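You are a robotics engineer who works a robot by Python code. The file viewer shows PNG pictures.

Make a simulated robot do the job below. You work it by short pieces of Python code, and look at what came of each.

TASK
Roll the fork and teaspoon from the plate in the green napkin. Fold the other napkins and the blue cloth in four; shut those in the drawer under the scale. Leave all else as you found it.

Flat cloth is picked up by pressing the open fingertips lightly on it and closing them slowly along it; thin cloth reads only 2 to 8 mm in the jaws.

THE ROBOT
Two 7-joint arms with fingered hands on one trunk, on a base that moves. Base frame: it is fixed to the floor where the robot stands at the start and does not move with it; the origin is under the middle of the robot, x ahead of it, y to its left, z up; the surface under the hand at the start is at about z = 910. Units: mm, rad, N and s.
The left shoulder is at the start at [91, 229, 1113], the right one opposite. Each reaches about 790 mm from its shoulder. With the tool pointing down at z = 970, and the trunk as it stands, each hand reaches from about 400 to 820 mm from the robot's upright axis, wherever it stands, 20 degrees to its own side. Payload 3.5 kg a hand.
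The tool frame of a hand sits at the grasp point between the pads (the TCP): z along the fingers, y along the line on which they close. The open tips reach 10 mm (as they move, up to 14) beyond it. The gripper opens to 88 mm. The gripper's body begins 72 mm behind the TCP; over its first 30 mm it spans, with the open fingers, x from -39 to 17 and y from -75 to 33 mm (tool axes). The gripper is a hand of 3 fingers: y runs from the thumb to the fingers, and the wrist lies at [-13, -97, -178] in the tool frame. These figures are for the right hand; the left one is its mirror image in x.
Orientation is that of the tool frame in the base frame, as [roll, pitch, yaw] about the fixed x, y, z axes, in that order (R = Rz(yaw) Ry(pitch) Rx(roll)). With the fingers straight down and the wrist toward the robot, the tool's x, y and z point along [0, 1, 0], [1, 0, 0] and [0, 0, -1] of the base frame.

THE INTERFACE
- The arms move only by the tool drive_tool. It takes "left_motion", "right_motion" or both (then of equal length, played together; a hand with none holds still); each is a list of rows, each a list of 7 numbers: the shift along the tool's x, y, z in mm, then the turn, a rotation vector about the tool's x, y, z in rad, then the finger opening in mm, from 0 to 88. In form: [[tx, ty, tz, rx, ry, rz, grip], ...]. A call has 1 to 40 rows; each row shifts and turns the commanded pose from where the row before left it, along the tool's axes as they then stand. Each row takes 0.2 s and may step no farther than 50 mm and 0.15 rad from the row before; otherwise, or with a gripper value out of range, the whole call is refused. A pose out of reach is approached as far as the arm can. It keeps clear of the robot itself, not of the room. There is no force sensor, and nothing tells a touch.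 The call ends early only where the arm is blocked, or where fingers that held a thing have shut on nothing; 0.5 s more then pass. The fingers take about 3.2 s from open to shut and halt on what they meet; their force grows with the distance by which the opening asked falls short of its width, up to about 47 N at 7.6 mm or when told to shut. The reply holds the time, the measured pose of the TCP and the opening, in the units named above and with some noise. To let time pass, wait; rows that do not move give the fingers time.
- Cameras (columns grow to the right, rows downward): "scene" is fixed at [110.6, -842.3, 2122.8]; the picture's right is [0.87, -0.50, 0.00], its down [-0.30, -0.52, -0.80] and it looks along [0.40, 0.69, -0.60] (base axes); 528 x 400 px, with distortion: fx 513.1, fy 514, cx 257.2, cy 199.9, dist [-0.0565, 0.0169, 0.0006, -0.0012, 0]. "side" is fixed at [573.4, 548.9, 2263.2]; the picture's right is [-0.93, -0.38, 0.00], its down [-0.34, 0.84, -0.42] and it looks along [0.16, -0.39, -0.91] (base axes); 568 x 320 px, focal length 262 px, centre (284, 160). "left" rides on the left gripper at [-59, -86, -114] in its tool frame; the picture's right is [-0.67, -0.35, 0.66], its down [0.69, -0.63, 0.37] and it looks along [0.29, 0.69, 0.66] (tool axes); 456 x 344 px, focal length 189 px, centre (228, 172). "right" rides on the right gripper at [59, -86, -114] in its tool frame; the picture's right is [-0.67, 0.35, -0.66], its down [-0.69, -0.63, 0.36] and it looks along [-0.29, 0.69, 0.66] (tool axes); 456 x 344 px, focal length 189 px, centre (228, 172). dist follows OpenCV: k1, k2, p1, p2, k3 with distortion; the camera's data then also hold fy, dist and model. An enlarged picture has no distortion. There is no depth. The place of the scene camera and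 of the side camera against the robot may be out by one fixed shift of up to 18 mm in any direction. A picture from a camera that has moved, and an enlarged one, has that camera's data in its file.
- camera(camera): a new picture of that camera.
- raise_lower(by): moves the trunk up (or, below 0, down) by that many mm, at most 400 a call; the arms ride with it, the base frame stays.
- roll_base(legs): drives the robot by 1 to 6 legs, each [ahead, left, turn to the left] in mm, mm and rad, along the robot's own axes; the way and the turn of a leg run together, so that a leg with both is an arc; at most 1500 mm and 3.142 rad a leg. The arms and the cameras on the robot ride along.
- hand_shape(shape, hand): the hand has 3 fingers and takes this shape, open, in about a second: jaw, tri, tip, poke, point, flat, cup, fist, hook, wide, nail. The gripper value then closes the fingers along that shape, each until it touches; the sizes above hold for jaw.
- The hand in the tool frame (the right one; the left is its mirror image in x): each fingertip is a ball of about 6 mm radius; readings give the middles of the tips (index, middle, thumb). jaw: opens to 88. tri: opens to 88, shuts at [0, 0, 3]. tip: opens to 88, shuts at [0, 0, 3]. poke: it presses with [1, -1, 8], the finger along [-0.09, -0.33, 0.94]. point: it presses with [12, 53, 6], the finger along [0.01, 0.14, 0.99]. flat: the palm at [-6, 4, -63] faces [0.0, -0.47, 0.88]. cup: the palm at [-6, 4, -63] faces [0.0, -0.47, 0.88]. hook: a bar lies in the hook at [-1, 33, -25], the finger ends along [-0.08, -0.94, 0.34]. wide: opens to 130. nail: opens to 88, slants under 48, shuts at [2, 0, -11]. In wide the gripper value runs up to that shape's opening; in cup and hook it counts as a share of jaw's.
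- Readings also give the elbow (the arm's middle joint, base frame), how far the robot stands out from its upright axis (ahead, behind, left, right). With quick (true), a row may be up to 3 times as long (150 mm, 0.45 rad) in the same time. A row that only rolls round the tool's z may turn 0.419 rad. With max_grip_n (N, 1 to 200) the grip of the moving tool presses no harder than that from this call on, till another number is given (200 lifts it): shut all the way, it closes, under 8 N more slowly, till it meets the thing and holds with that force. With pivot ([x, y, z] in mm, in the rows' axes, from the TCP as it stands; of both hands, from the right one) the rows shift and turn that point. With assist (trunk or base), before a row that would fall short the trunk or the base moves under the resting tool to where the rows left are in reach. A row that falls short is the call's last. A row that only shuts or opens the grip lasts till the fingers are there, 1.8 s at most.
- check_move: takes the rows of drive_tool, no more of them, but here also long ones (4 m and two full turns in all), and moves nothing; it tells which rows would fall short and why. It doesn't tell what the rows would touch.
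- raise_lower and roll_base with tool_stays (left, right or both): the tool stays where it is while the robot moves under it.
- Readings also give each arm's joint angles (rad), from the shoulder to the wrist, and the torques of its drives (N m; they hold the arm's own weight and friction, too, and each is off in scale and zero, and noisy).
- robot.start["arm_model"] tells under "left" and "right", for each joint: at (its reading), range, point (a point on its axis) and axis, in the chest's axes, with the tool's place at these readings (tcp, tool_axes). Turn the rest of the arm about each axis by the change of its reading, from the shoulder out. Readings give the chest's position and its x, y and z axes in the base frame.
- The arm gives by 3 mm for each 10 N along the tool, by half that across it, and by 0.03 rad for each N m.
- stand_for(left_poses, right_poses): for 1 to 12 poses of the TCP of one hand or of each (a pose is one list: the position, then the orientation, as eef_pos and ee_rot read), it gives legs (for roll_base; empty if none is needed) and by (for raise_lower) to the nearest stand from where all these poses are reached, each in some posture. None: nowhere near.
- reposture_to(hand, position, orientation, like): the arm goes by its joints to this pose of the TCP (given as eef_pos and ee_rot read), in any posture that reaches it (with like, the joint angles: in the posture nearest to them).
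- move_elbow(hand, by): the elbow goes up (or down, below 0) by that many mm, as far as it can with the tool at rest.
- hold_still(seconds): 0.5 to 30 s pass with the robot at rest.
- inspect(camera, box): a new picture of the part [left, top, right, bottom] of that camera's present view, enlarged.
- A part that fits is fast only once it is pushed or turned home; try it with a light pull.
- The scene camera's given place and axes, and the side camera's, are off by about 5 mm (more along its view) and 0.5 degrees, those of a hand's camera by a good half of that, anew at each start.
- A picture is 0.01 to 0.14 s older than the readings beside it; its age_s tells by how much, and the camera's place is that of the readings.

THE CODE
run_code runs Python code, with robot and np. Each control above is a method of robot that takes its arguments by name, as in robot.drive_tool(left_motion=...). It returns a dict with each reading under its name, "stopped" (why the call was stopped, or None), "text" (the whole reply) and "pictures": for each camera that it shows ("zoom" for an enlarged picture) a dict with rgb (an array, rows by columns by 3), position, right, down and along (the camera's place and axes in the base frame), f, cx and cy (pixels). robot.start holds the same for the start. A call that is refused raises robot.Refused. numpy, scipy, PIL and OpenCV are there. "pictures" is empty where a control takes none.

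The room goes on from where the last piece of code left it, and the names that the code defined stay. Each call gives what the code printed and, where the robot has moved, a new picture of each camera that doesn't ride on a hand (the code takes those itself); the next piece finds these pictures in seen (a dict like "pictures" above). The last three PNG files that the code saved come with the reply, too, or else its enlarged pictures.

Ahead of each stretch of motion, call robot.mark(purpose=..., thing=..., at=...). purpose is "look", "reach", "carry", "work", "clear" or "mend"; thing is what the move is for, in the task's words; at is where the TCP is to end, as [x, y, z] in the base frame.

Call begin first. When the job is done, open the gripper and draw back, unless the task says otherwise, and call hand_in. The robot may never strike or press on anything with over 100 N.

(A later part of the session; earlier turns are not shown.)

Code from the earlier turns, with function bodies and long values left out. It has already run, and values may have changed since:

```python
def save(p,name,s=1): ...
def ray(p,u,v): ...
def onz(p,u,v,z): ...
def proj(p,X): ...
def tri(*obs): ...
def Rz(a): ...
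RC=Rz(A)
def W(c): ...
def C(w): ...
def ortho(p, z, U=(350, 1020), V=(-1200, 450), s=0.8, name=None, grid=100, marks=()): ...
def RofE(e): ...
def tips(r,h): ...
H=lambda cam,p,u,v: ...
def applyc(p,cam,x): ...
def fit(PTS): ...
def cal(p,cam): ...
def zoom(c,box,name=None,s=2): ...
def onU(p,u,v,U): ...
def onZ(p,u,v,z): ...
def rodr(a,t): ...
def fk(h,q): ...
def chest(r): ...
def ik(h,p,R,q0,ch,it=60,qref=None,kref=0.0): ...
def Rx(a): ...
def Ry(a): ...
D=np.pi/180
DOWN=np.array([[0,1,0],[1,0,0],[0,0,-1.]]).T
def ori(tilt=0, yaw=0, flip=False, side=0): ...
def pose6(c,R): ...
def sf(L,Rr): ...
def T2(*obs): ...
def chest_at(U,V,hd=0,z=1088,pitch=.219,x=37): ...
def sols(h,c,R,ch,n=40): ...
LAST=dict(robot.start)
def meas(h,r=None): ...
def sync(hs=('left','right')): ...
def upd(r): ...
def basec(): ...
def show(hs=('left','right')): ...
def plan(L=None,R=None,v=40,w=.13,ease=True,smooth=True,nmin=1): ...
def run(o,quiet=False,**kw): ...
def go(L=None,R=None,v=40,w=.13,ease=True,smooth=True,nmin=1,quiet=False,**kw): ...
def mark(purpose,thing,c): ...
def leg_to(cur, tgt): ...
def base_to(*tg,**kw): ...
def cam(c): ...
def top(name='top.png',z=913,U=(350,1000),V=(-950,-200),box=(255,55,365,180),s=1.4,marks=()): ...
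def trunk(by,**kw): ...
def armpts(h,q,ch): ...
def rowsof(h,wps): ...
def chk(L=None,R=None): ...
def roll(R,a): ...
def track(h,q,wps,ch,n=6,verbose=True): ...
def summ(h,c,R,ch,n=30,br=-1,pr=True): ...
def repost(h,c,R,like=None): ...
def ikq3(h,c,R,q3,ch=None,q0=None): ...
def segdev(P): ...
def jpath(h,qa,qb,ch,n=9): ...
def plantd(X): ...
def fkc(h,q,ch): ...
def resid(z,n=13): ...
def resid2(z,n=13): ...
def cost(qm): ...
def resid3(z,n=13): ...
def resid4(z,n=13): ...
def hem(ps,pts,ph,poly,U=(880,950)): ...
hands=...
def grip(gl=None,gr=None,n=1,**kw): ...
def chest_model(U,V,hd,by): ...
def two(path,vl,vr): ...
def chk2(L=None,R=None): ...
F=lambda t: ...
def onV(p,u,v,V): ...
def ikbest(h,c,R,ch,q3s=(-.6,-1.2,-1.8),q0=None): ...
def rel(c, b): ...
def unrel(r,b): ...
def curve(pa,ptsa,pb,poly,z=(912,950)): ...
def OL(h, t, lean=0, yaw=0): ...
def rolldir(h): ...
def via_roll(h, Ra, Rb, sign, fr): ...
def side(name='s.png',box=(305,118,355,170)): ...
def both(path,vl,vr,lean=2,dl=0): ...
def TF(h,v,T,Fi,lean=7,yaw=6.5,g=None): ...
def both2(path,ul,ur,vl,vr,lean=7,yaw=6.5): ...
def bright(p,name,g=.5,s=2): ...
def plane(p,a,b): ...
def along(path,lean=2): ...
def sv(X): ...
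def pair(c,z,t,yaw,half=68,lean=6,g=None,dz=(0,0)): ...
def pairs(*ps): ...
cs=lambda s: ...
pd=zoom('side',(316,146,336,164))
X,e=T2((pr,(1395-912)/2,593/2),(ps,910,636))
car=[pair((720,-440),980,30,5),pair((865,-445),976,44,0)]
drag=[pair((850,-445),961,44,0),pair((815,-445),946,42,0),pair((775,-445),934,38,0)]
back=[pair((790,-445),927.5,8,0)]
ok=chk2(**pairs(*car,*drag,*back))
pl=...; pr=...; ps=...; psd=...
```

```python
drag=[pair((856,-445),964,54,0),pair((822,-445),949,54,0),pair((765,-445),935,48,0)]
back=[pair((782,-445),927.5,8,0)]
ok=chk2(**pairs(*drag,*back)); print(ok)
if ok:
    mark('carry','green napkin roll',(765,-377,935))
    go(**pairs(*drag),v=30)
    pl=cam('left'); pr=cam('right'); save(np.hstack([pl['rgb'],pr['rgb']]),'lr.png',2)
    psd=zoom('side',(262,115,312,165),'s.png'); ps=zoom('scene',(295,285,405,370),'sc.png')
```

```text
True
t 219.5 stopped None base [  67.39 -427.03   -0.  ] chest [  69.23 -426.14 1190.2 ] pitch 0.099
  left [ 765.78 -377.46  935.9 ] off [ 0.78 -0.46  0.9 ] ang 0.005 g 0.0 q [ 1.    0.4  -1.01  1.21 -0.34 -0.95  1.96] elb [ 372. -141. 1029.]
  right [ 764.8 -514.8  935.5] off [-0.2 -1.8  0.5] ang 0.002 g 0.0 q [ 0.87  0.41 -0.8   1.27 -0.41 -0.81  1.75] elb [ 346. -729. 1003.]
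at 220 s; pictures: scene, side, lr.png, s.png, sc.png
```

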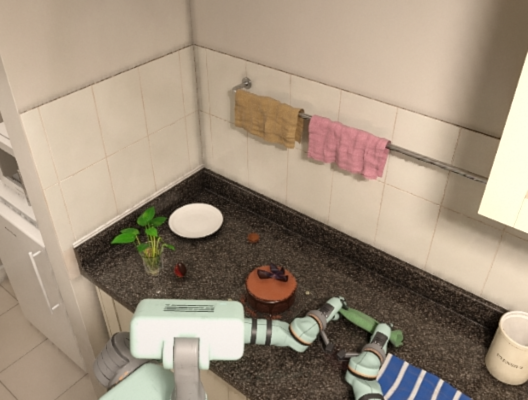

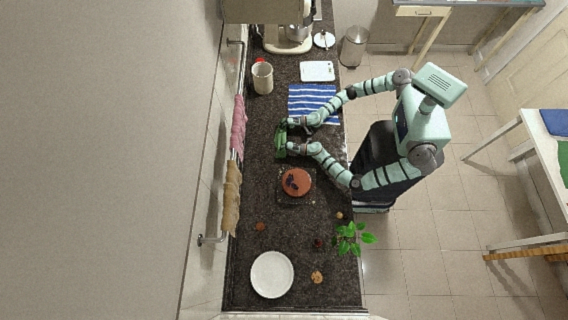

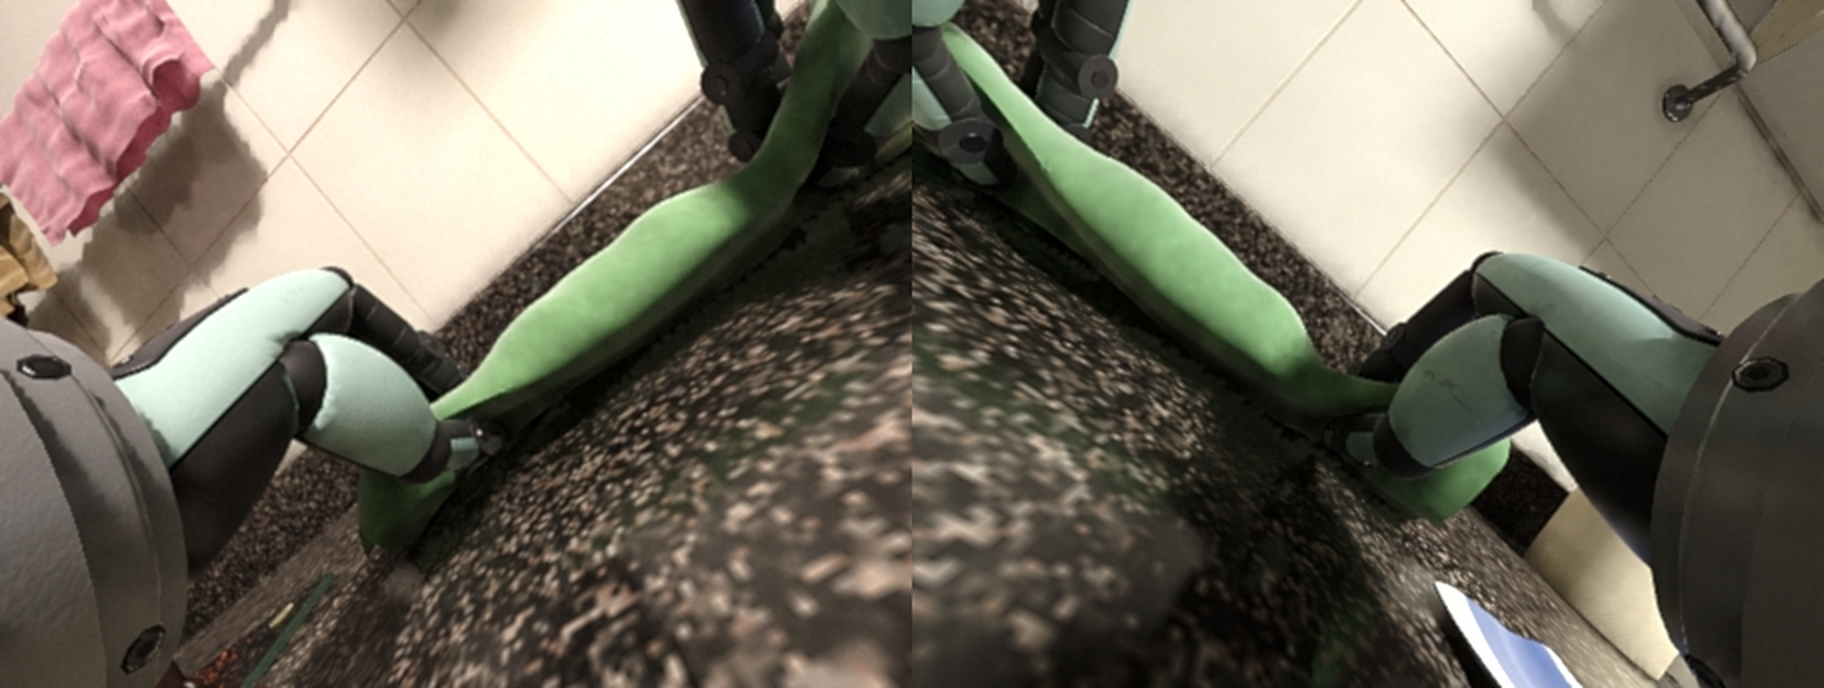

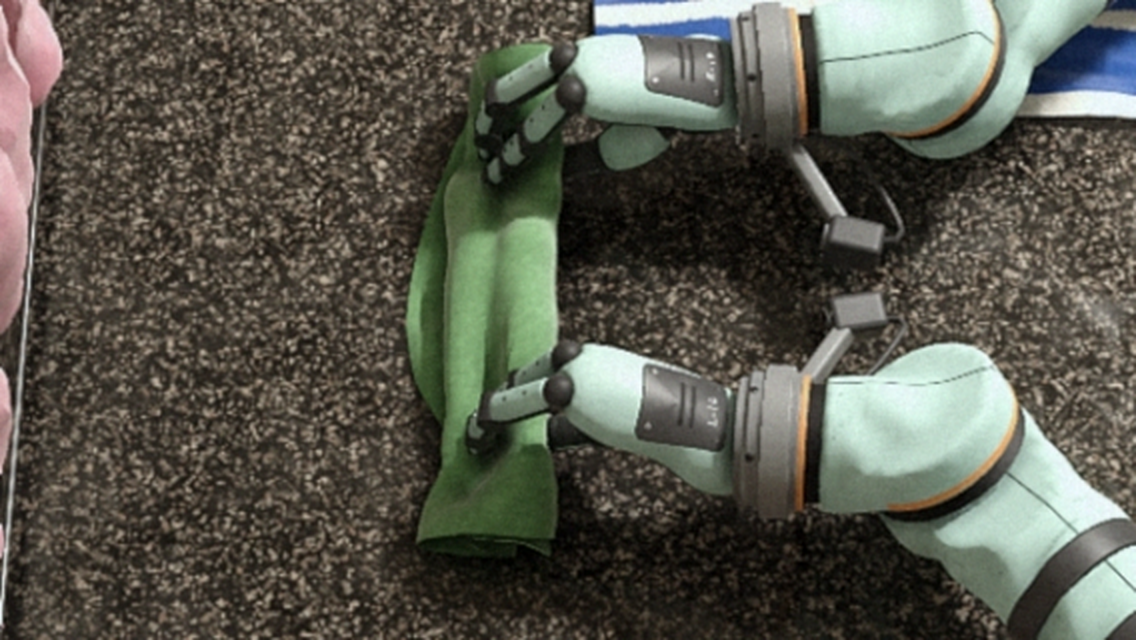

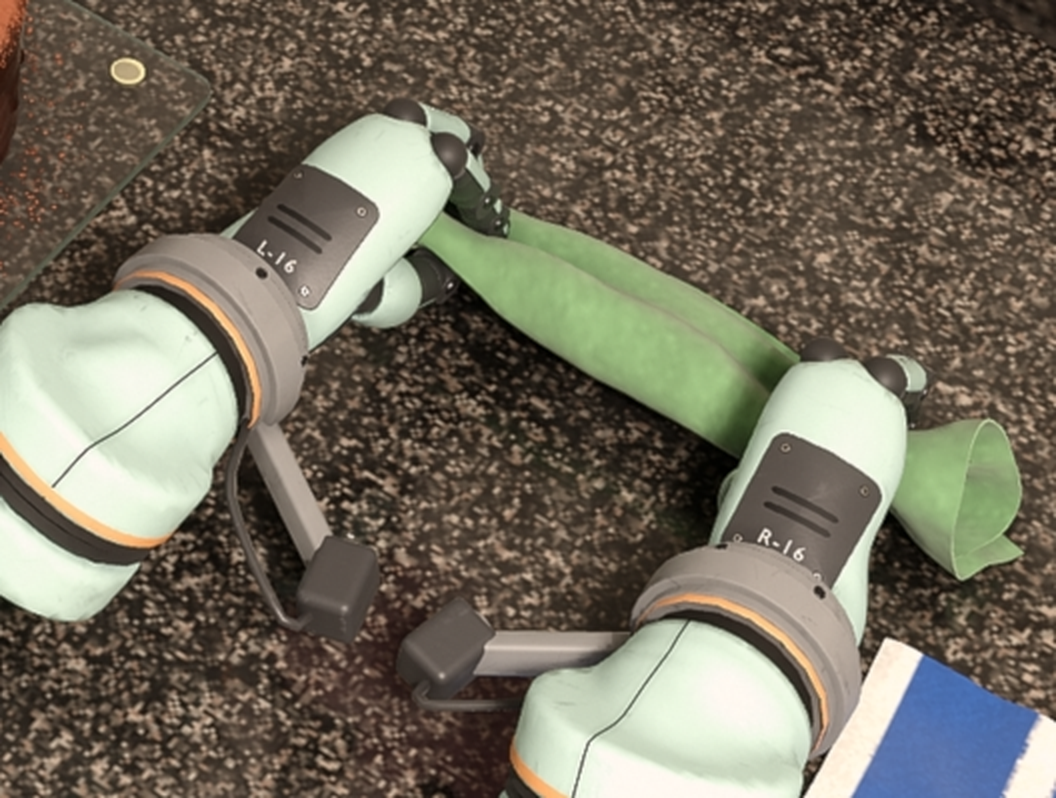

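```python
mark('work','green napkin roll: roll it onto its tail',(785,-377,931))
go(**pairs(pair((777,-445),936,28,0),pair((786,-445),931,4,0)),v=10)
mark('clear','green napkin roll',(786,-377,931))
go(**pairs(pair((786,-445),931,0,0,g=62)),nmin=11,ease=False)
pl=cam('left'); pr=cam('right'); save(np.hstack([pl['rgb'],pr['rgb']]),'lr.png',2)
psd=zoom('side',(262,115,312,165),'s.png'); ps=zoom('scene',(295,285,405,370),'sc.png')
```

```text
t 221.3 stopped None base [  67.35 -427.13   -0.  ] chest [  68.55 -426.52 1190.1 ] pitch 0.098
  left [ 787.58 -377.61  935.4 ] off [ 1.58 -0.61  4.4 ] ang 0.005 g 0.0 q [ 1.41  0.26 -0.96  0.6   1.08 -1.03  1.  ] elb [ 420. -218. 1132.]
  right [ 786.52 -515.46  931.7 ] off [ 0.52 -2.46  0.7 ] ang 0.006 g 0.0 q [ 1.31  0.32 -0.79  0.71  0.99 -1.09  0.95] elb [ 415. -668. 1112.]
t 224.3 stopped None base [  67.39 -427.03   -0.  ] chest [  70.07 -426.46 1190.  ] pitch 0.100
  left [ 788.8  -378.62  930.9 ] off [ 2.8  -1.62 -0.1 ] ang 0.002 g 64.4 q [ 1.48  0.15 -0.9   0.33  1.16 -1.    0.83] elb [ 418. -253. 1147.]
  right [ 785.85 -514.99  931.5 ] off [-0.15 -1.99  0.5 ] ang 0.004 g 62.3 q [ 1.36  0.28 -0.76  0.6   1.06 -1.13  0.88] elb [ 417. -653. 1124.]
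at 224 s; pictures: scene, side, lr.png, s.png, sc.png
```

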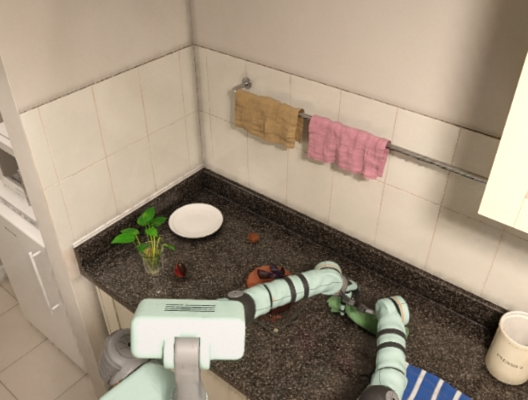

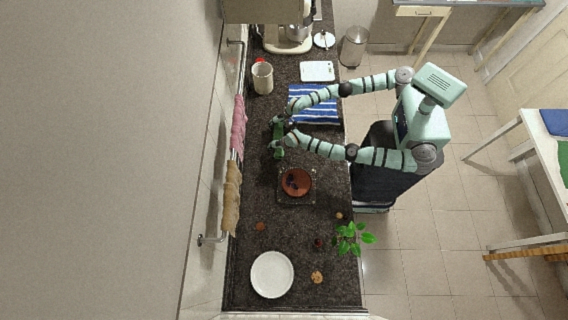

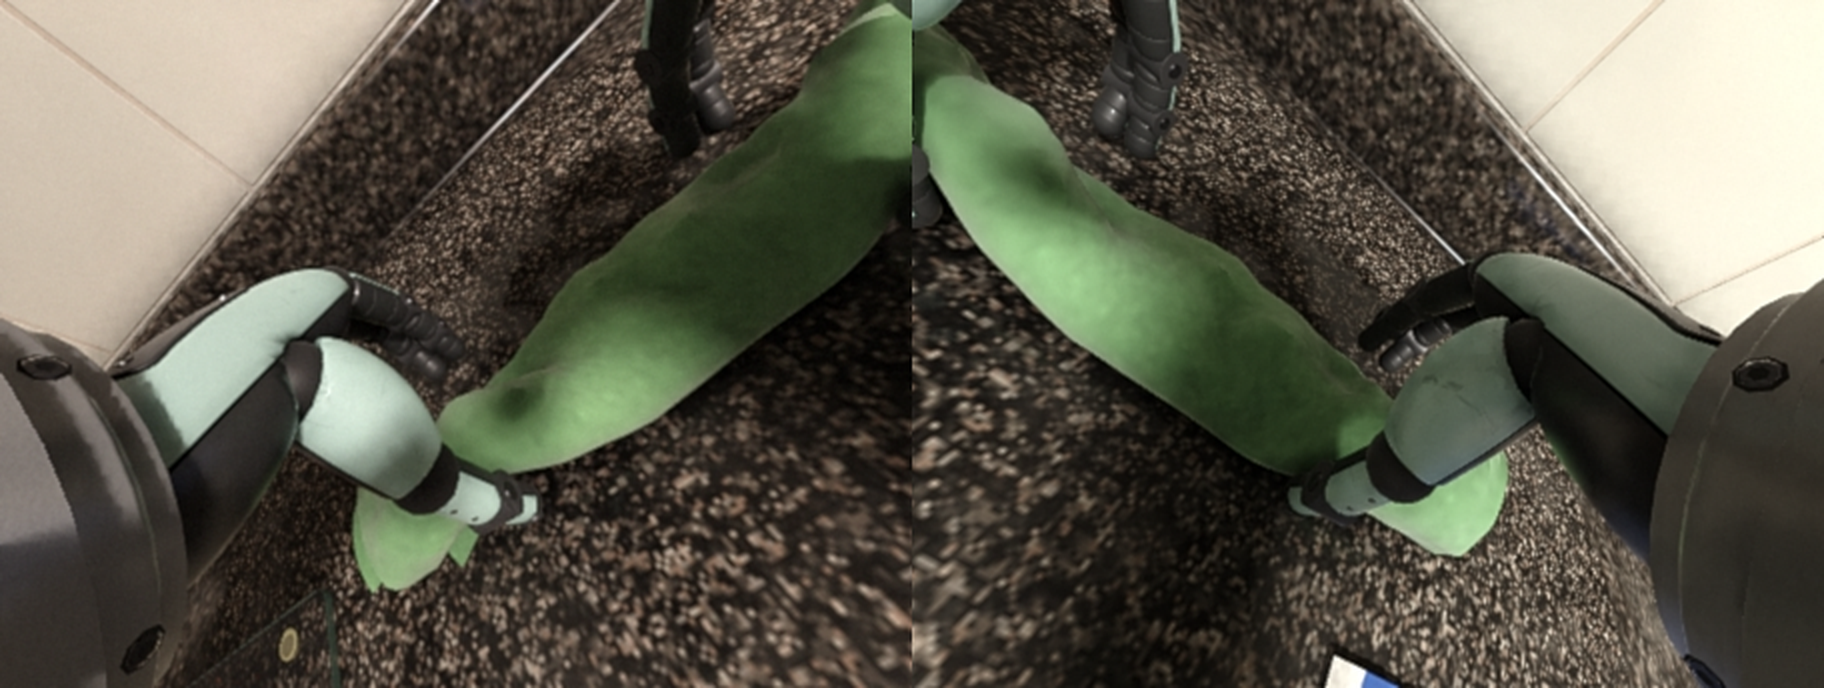

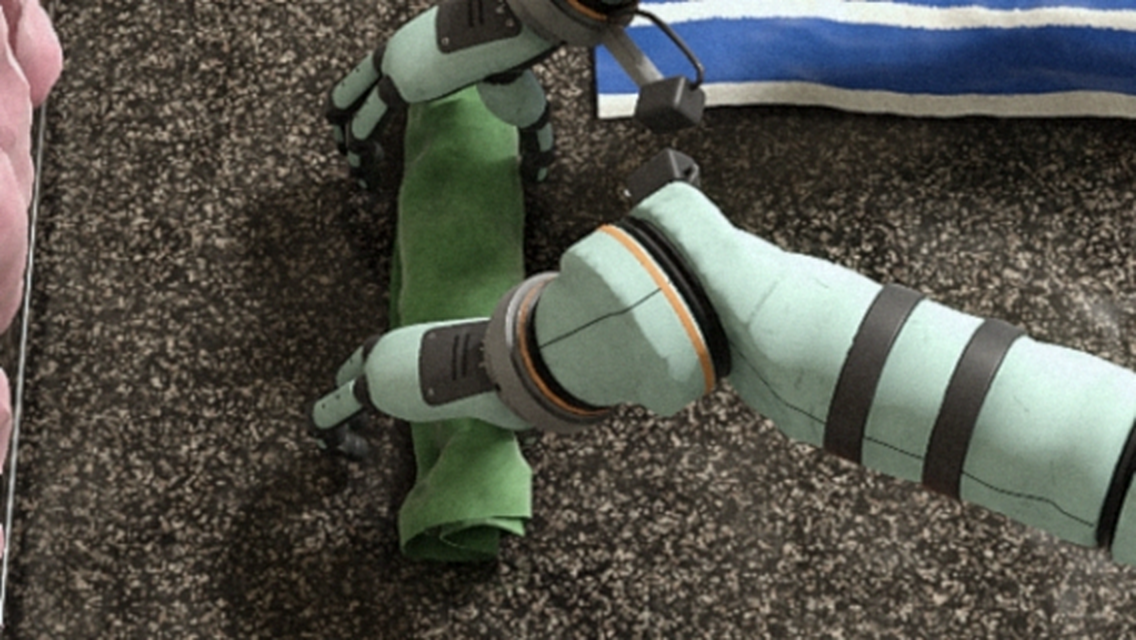

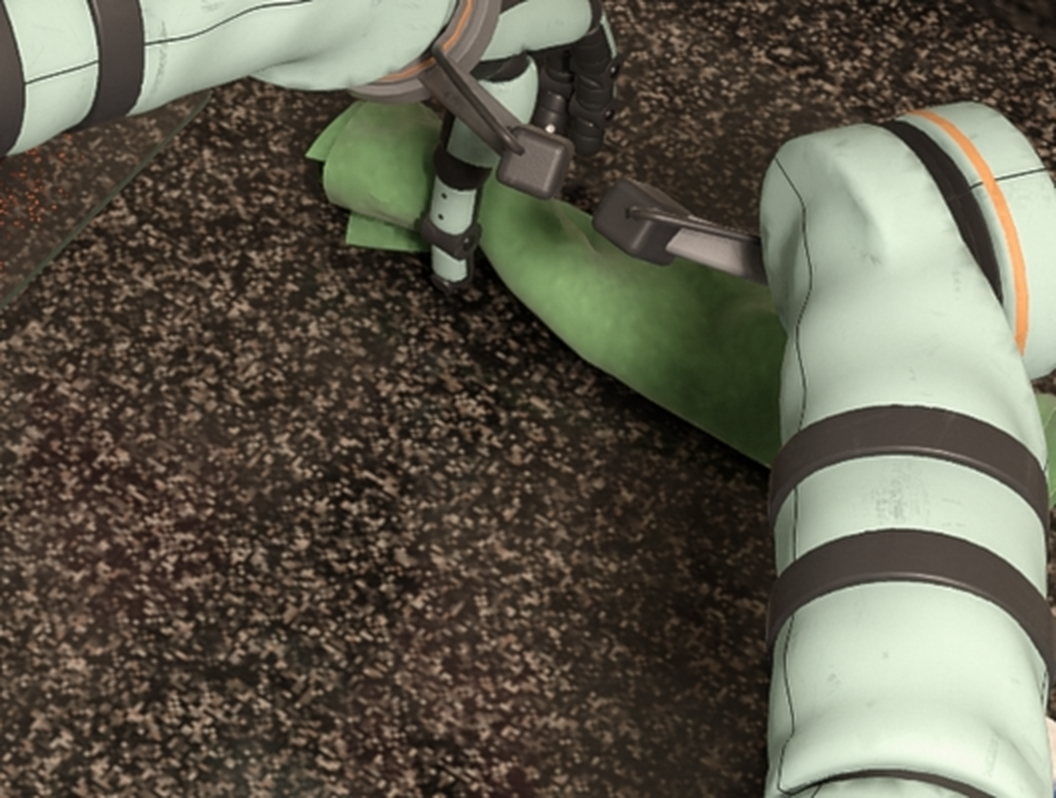

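```python
pt=top('top.png',U=(380,780),V=(-900,-500),s=2.4,z=913,box=(280,75,345,135))
save(pt,'raw.png',2)
```

```text
at 224 s; pictures: top.png, raw.png
```

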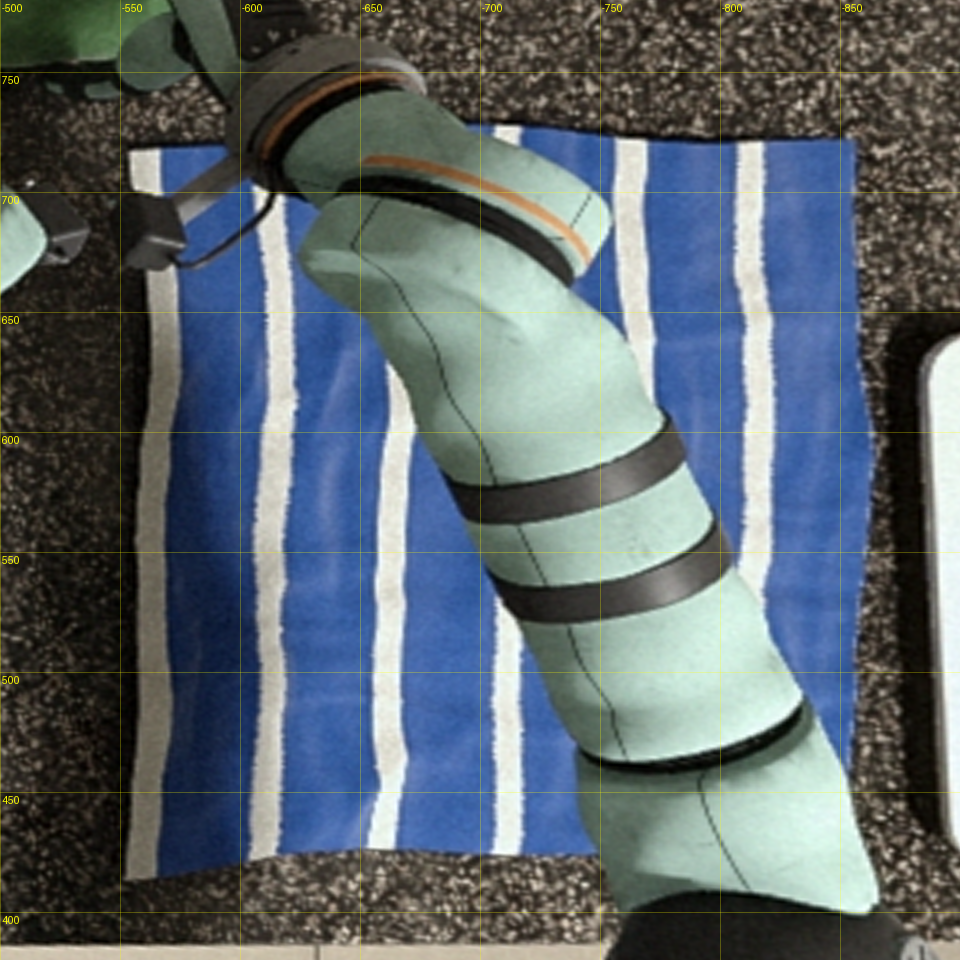

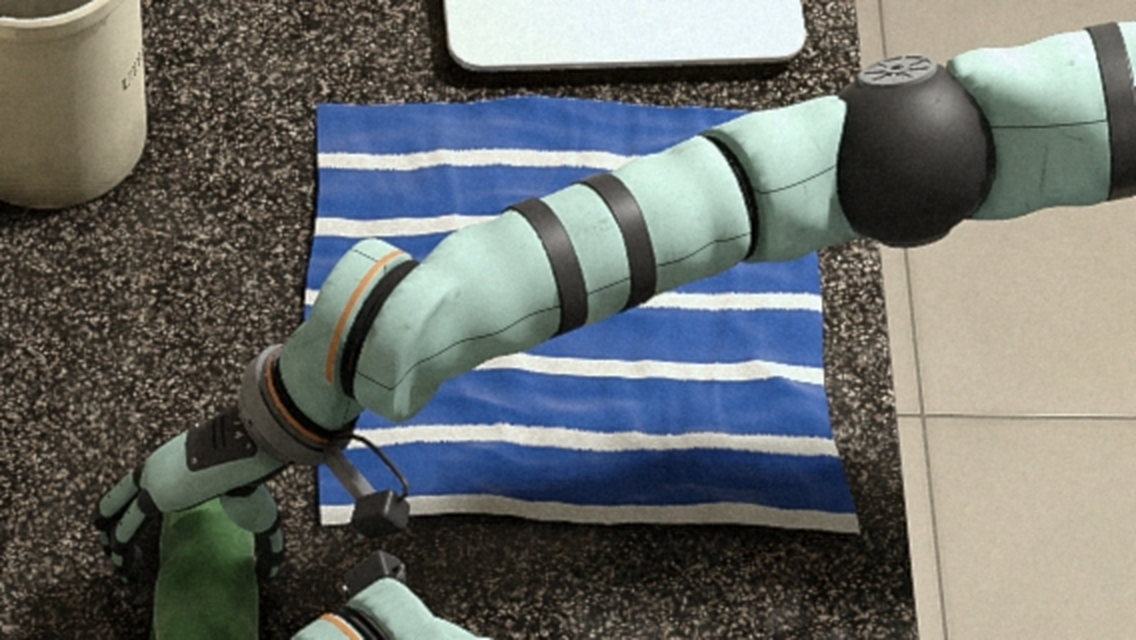

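```python
def FC(h,t=0,lean=0,yaw=0):
    # facing hands: pinch line along V, wrist on the hand's own side; t>0 tips both tools toward the left (+V)
    s=1 if h=='right' else -1
    return RC@Rz(yaw*D)@Rx(t*D)@Ry(-lean*D)@Rz(s*np.pi/2)@DOWN
print(C(FC('right',30)[:,2]),C(FC('right',30)[:,1]),C(FC('left',30)[:,2]),C(FC('left',30)[:,1]))
v0=-427
up=dict(L=[((786,-377,975),OL('left',3,6),40),((570,v0+111,985),OL('left',0,2)),((570,v0+111,919),OL('left',0,2),24),((640,v0+111,1100),OL('left',20,2),0),((690,v0+111,1070),OL('left',30,2)),((480,v0+111,926),OL('left',35,2)),((450,v0+111,980),OL('left',25,2),24)],
        R=[((786,-513,975),OL('right',3,6),40),((570,v0-111,985),OL('right',0,2)),((570,v0-111,919),OL('right',0,2),24),((640,v0-111,1100),OL('right',20,2),0),((690,v0-111,1070),OL('right',30,2)),((480,v0-111,926),OL('right',35,2)),((450,v0-111,980),OL('right',25,2),24)])
print(chk2(**up))
for ul,ur in((505,600),(600,505)):
  for sg in (1,-1):
    f=lambda h,u:[((u,v0+(60 if h=='left' else -60),990),FC(h),30),((u,v0,960),FC(h),30),((u,v0,919),FC(h),30),((u,v0+sg*40,1095),FC(h,sg*10),0),((u,v0-sg*150,928),FC(h,sg*30),0)]
    print(ul,ur,sg,chk2(L=up['L']+f('left',ul),R=up['R']+f('right',ur)))
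```

```text
[ 0.    0.5  -0.87] [0.   0.87 0.5 ] [ 0.    0.5  -0.87] [ 0.   -0.87 -0.5 ]
left hand would fall short: row 7 (row 7: joint 4 at its end (1 is at the shoulder); short by 18.0 mm and 0.052 rad; the last pose is in reach with the trunk moved by 50.0 mm; with assist the robot looks for a place from which the rows are in reach)
right hand would fall short: row 7 (row 7: joint 4 at its end (1 is at the shoulder); short by 18.0 mm and 0.052 rad; the last pose is in reach with the trunk moved by 50.0 mm; with assist the robot looks for a place from which the rows are in reach)
left fingertips at the last pose, as now bent (base frame): [[569.0, -126.0, 994.0], [564.0, -113.0, 993.0], [504.0, -146.0, 962.0]]
right fingertips at the last pose, as now bent (base frame): [[644.0, -324.0, 993.0], [650.0, -337.0, 993.0], [583.0, -353.0, 961.0]]
False
left hand would fall short: row 7, 8 (row 7: joint 4 at its end (1 is at the shoulder); short by 18.0 mm and 0.052 rad; the last pose is in reach with the trunk moved by -200.0 mm; with assist the robot looks for a place from which the rows are in reach)
right hand would fall short: row 7, 8 (row 7: joint 4 at its end (1 is at the shoulder); short by 18.0 mm and 0.052 rad; another posture of the arm reaches the last pose; with assist the robot looks for a place from which the rows are in reach)
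left fingertips at the last pose, as now bent (base frame): [[686.0, -388.0, 907.0], [699.0, -382.0, 907.0], [667.0, -325.0, 945.0]]
right fingertips at the last pose, as now bent (base frame): [[751.0, -295.0, 944.0], [764.0, -290.0, 944.0], [779.0, -354.0, 906.0]]
505 600 1 False
left hand would fall short: row 7, 8 (row 7: joint 4 at its end (1 is at the shoulder); short by 18.0 mm and 0.052 rad; another posture of the arm reaches the last pose; with assist the robot looks for a place from which the rows are in reach)
right hand would fall short: row 7, 8, 12 (row 7: joint 4 at its end (1 is at the shoulder); short by 18.0 mm and 0.052 rad; no clear posture reaches the last pose from here; it does with the base 0.0 mm ahead and 100.0 to the left and the trunk moved by -150.0; with assist the robot looks for a place from which the rows are in reach)
left fingertips at the last pose, as now bent (base frame): [[579.0, -110.0, 944.0], [592.0, -105.0, 944.0], [561.0, -48.0, 907.0]]
right fingertips at the last pose, as now bent (base frame): [[645.0, -17.0, 907.0], [658.0, -12.0, 907.0], [673.0, -76.0, 945.0]]
505 600 -1 False
left hand would fall short: row 7, 8, 12 (row 7: joint 4 at its end (1 is at the shoulder); short by 18.0 mm and 0.052 rad; no clear posture reaches the last pose from here; it does with the base 71.0 mm ahead and -71.0 to the left; it does with the tool turned by [-0.227, -0.436, -0.192] rad about the base axes; with assist the robot looks for a place from which the rows are in reach)
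right hand would fall short: row 7, 8 (row 7: joint 4 at its end (1 is at the shoulder); short by 18.0 mm and 0.052 rad; another posture of the arm reaches the last pose; with assist the robot looks for a place from which the rows are in reach)
left fingertips at the last pose, as now bent (base frame): [[775.0, -353.0, 907.0], [788.0, -348.0, 907.0], [756.0, -291.0, 945.0]]
right fingertips at the last pose, as now bent (base frame): [[662.0, -329.0, 944.0], [676.0, -324.0, 944.0], [690.0, -388.0, 906.0]]
600 505 1 False
left hand would fall short: row 7, 8 (row 7: joint 4 at its end (1 is at the shoulder); short by 18.0 mm and 0.052 rad; another posture of the arm reaches the last pose; with assist the robot looks for a place from which the rows are in reach)
right hand would fall short: row 7, 8 (row 7: joint 4 at its end (1 is at the shoulder); short by 18.0 mm and 0.052 rad; the last pose is in reach with the trunk moved by -200.0 mm; with assist the robot looks for a place from which the rows are in reach)
left fingertips at the last pose, as now bent (base frame): [[668.0, -76.0, 944.0], [681.0, -71.0, 944.0], [649.0, -14.0, 907.0]]
right fingertips at the last pose, as now bent (base frame): [[556.0, -51.0, 907.0], [569.0, -46.0, 907.0], [584.0, -110.0, 944.0]]
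600 505 -1 False
at 224 s; pictures: scene, side
```

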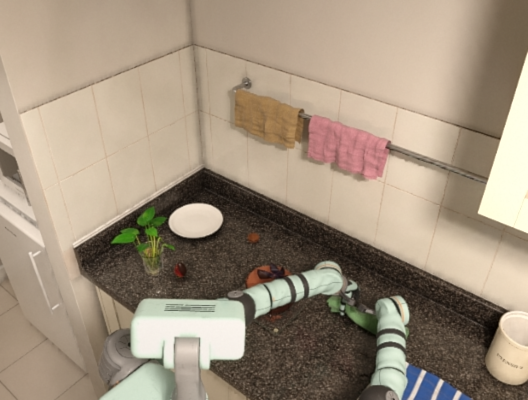

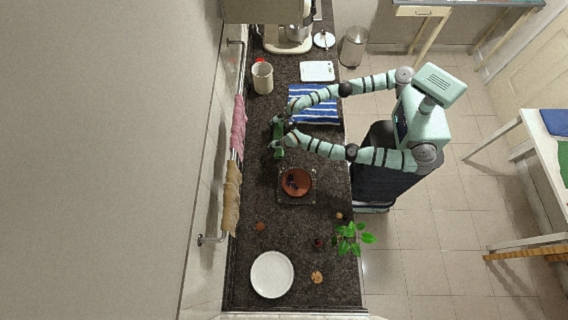

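```python
mark('clear','green napkin roll',(770,-377,985))
db=np.array([40-67.4,-709+427.0])
pL=np.array([568.5,-598]); pR=np.array([572,-820])
go(L=[((784,-377,972),OL('left',4,6),62),((720,-355,995),OL('left',5,4),30),((*(pL-db),975),OL('left',0,2),30)],
   R=[((784,-513,972),OL('right',4,6),62),((720,-522,995),OL('right',5,4),30),((*(pR-db),975),OL('right',0,2),30)],v=30,max_grip_n=10)
mark('reach','blue cloth',(*pL,918.5))
base_to((40,-709,0))
pt=top('top.png',U=(380,850),V=(-900,-280),s=1.8,z=913,box=(265,75,350,165))
zoom('scene',(310,295,420,360),'sc.png')
save(np.hstack([cam('left')['rgb'],cam('right')['rgb']]),'lr.png',2)
```

```text
t 227.3 stopped None base [  67.39 -427.03   -0.  ] chest [  68.99 -425.94 1189.9 ] pitch 0.099
  left [ 596.2  -316.37  975.6 ] off [ 0.3  -0.37  0.6 ] ang 0.004 g 31.3 q [ 1.16  0.82 -0.98  1.9   1.29 -1.77  1.79] elb [ 376.  -39. 1121.]
  right [ 599.33 -539.53  975.  ] off [-0.07 -1.53  0.  ] ang 0.003 g 30.7 q [ 1.03  0.72 -0.8   1.88  1.25 -1.88  1.7 ] elb [ 366. -802. 1081.]
t 229.9 stopped None base [  38.16 -708.25   -0.01] chest [  40.97 -708.47 1189.9 ] pitch 0.099
  left [ 568.16 -598.68  975.7 ] off [0. 0. 0.] ang 0.000 g 31.3 q [ 1.16  0.82 -0.98  1.9   1.29 -1.77  1.79] elb [ 349. -321. 1121.]
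  right [ 571.12 -822.    975.2 ] off [0. 0. 0.] ang 0.000 g 30.7 q [ 1.03  0.72 -0.8   1.88  1.25 -1.88  1.7 ] elb [  337. -1085.  1081.]
at 230 s; pictures: scene, side, top.png, sc.png, lr.png
```

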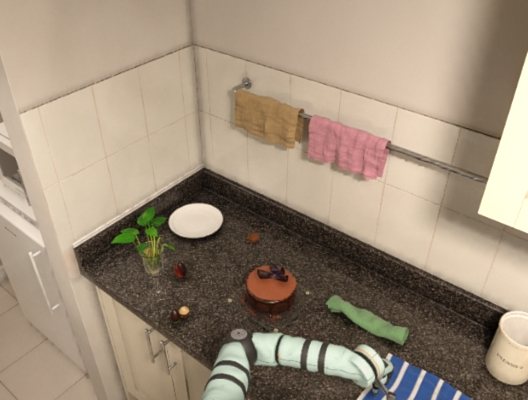

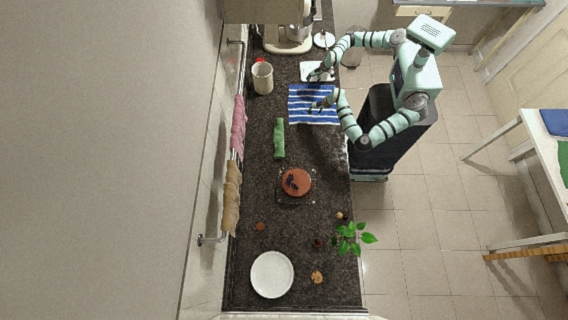

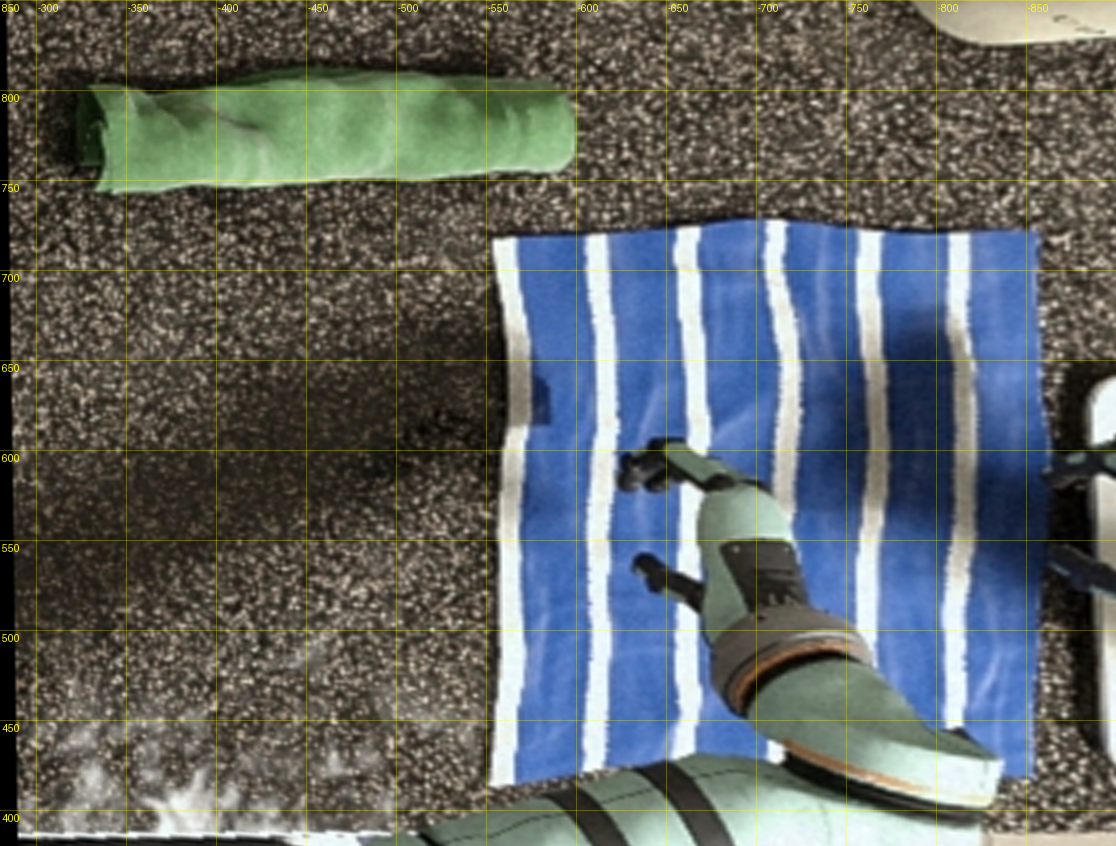

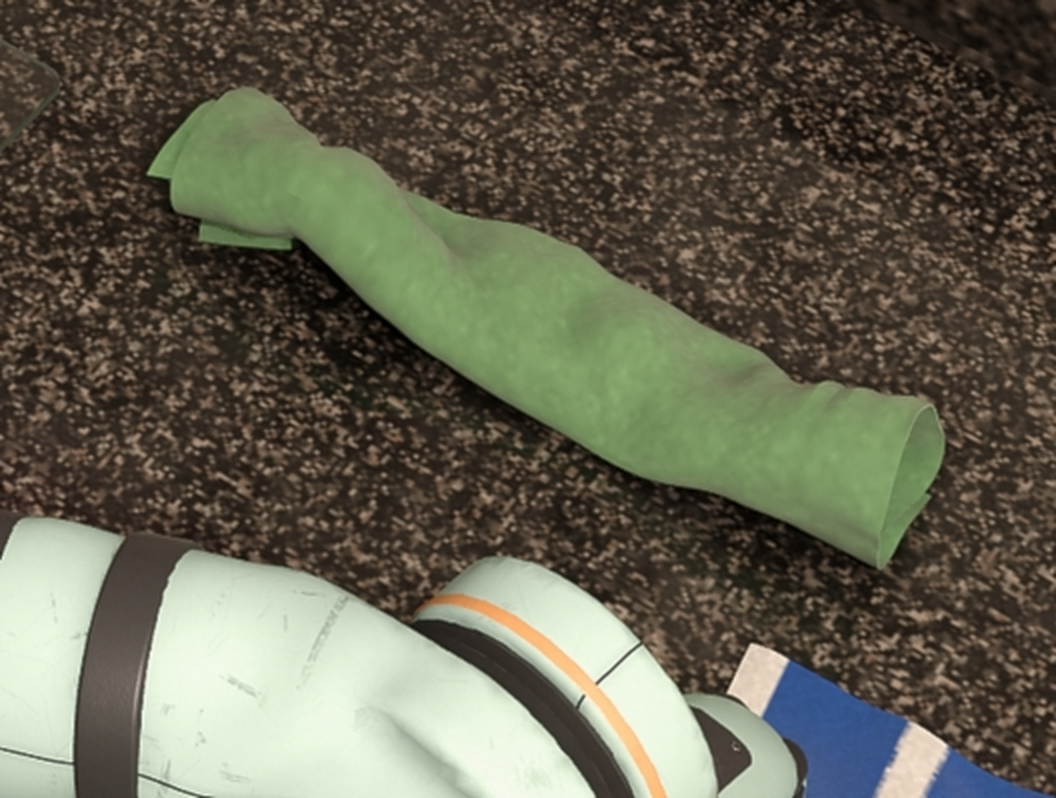

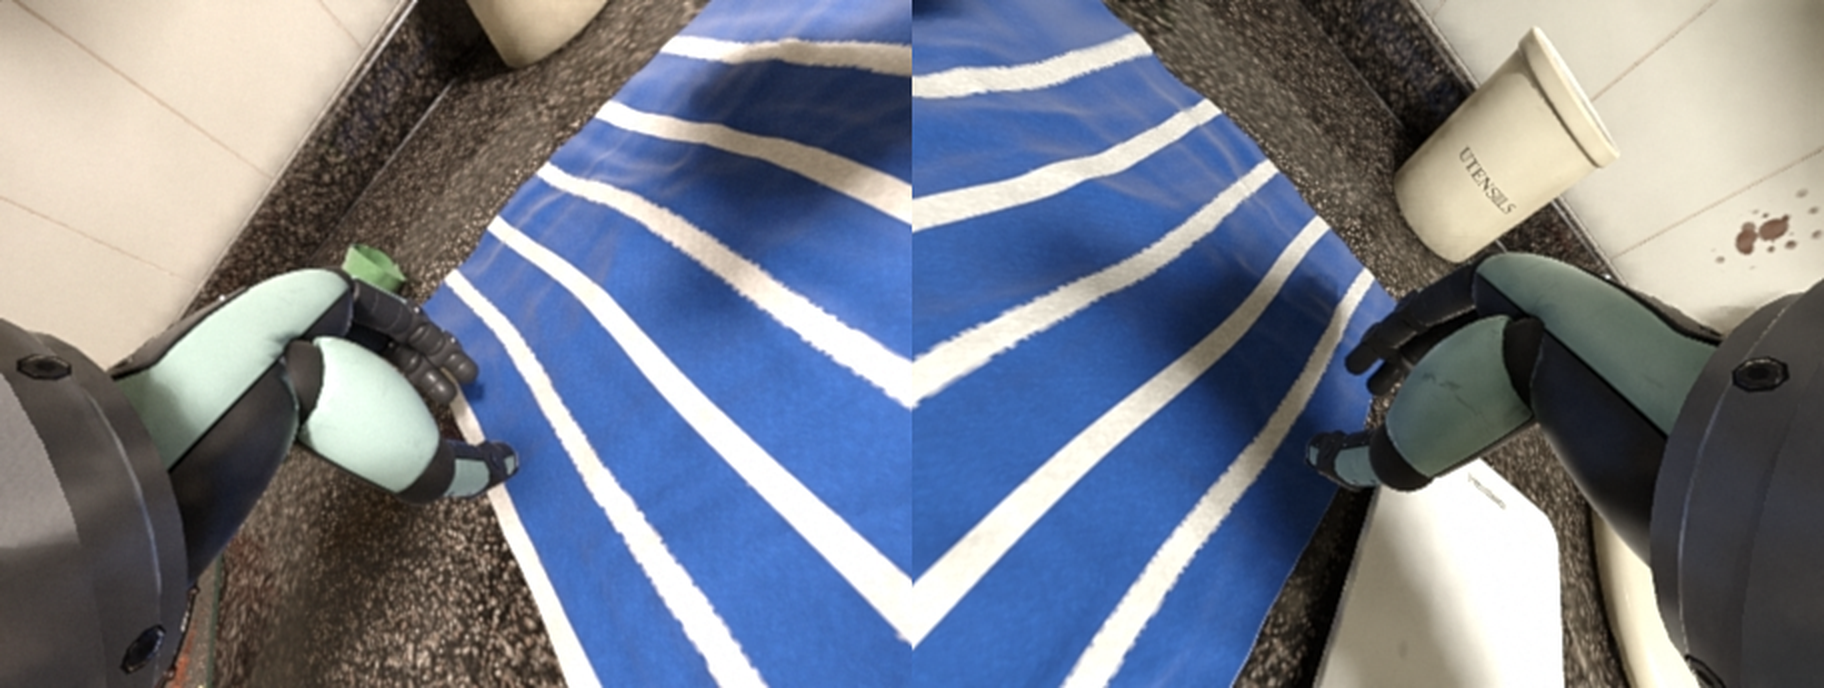

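```python
go(L=[((*pL,930),OL('left',0,2)),((*pL,919),OL('left',0,2))],R=[((571,-820,930),OL('right',0,2)),((571,-820,918.5),OL('right',0,2))],v=14)
mark('work','blue cloth: fold in half',(*pL,919))
grip(0,0,n=2,max_grip_n=10)
hands('h.png')
print(C(tips(LAST,'left')),C(tips(LAST,'right')))
```

```text
t 231.4 stopped None base [  38.2  -708.15   -0.01] chest [  39.37 -708.18 1190.1 ] pitch 0.097
  left [ 567.54 -597.8   921.6 ] off [-0.96  0.2   2.6 ] ang 0.005 g 31.9 q [ 1.06  0.78 -1.02  1.85  1.12 -1.66  1.74] elb [ 338. -323. 1090.]
  right [ 571.   -819.27  920.6 ] off [-0.    0.73  2.1 ] ang 0.005 g 31.0 q [ 0.94  0.68 -0.85  1.83  1.08 -1.74  1.64] elb [  324. -1081.  1052.]
t 234.1 stopped None base [  38.11 -708.12   -0.01] chest [  38.66 -707.8  1190.  ] pitch 0.097
  left [ 567.04 -597.71  922.1 ] off [-1.46  0.29  3.1 ] ang 0.004 g 0.0 q [ 1.06  0.78 -1.02  1.85  1.13 -1.66  1.74] elb [ 338. -323. 1090.]
  right [ 570.65 -818.49  921.1 ] off [-0.35  1.51  2.6 ] ang 0.005 g 0.0 q [ 0.95  0.68 -0.85  1.82  1.08 -1.74  1.64] elb [  324. -1080.  1053.]
[[ 570.26 -604.73  918.33]
 [ 567.71 -589.01  918.71]
 [ 560.35 -600.03  919.17]] [[ 572.45 -817.59  918.53]
 [ 572.35 -826.63  916.87]
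 [ 562.65 -820.18  918.23]]
at 234 s; pictures: scene, side, h.png
```

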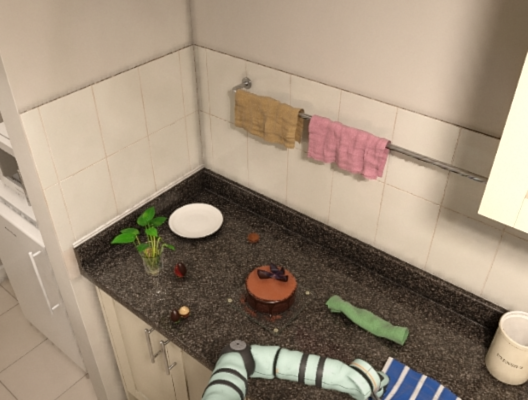

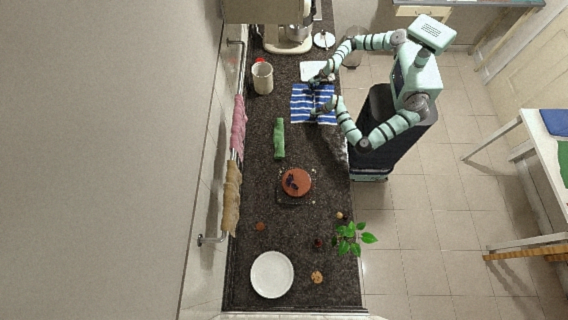

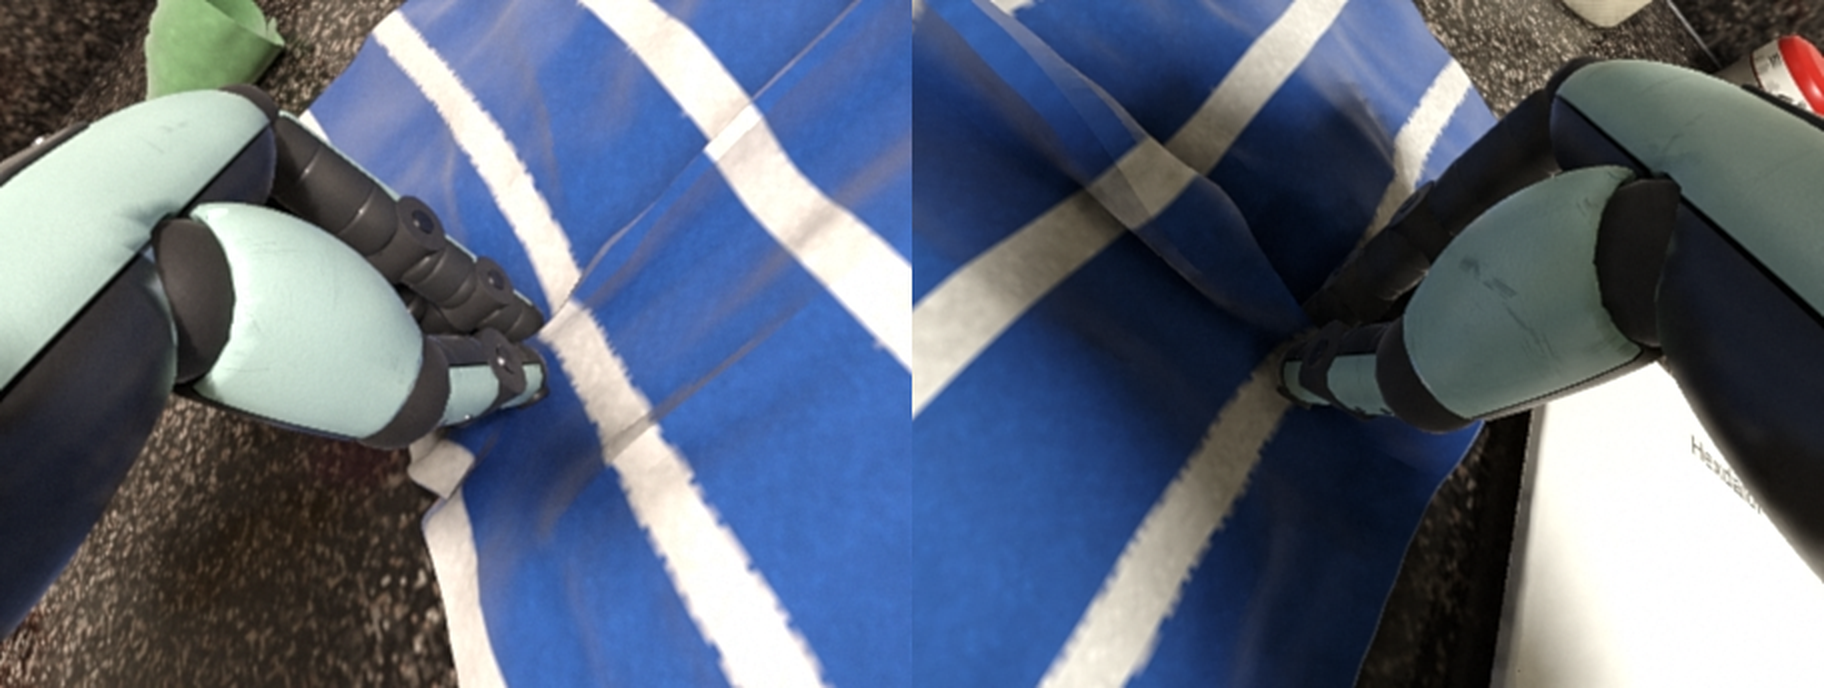

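```python
mark('work','blue cloth: fold in half',(670,-598,1080))
vl,vr=-597.5,-820.5
go(L=[((572,vl,960),OL('left',0,2)),((610,vl,1045),OL('left',8,2)),((675,vl,1078),OL('left',20,2))],
   R=[((574,vr,960),OL('right',0,2)),((610,vr,1045),OL('right',8,2)),((675,vr,1078),OL('right',20,2))],v=22)
psd=zoom('side',(275,65,345,135),'s.png'); ps=zoom('scene',(350,290,500,400),'sc.png')
pl=cam('left'); pr=cam('right'); save(np.hstack([pl['rgb'],pr['rgb']]),'lr.png',2)
```

```text
t 237.0 stopped None base [  38.2  -708.15   -0.01] chest [  41.34 -708.08 1189.9 ] pitch 0.099
  left [ 674.97 -597.42 1078.1 ] off [-0.03  0.08  0.1 ] ang 0.006 g 0.0 q [ 1.29  0.77 -0.89  1.68  0.99 -1.56  1.57] elb [ 368. -344. 1149.]
  right [ 674.96 -820.66 1078.3 ] off [-0.04 -0.16  0.3 ] ang 0.004 g 0.0 q [ 1.19  0.68 -0.74  1.67  0.94 -1.63  1.48] elb [  364. -1061.  1118.]
at 239 s; pictures: scene, side, s.png, sc.png, lr.png
```

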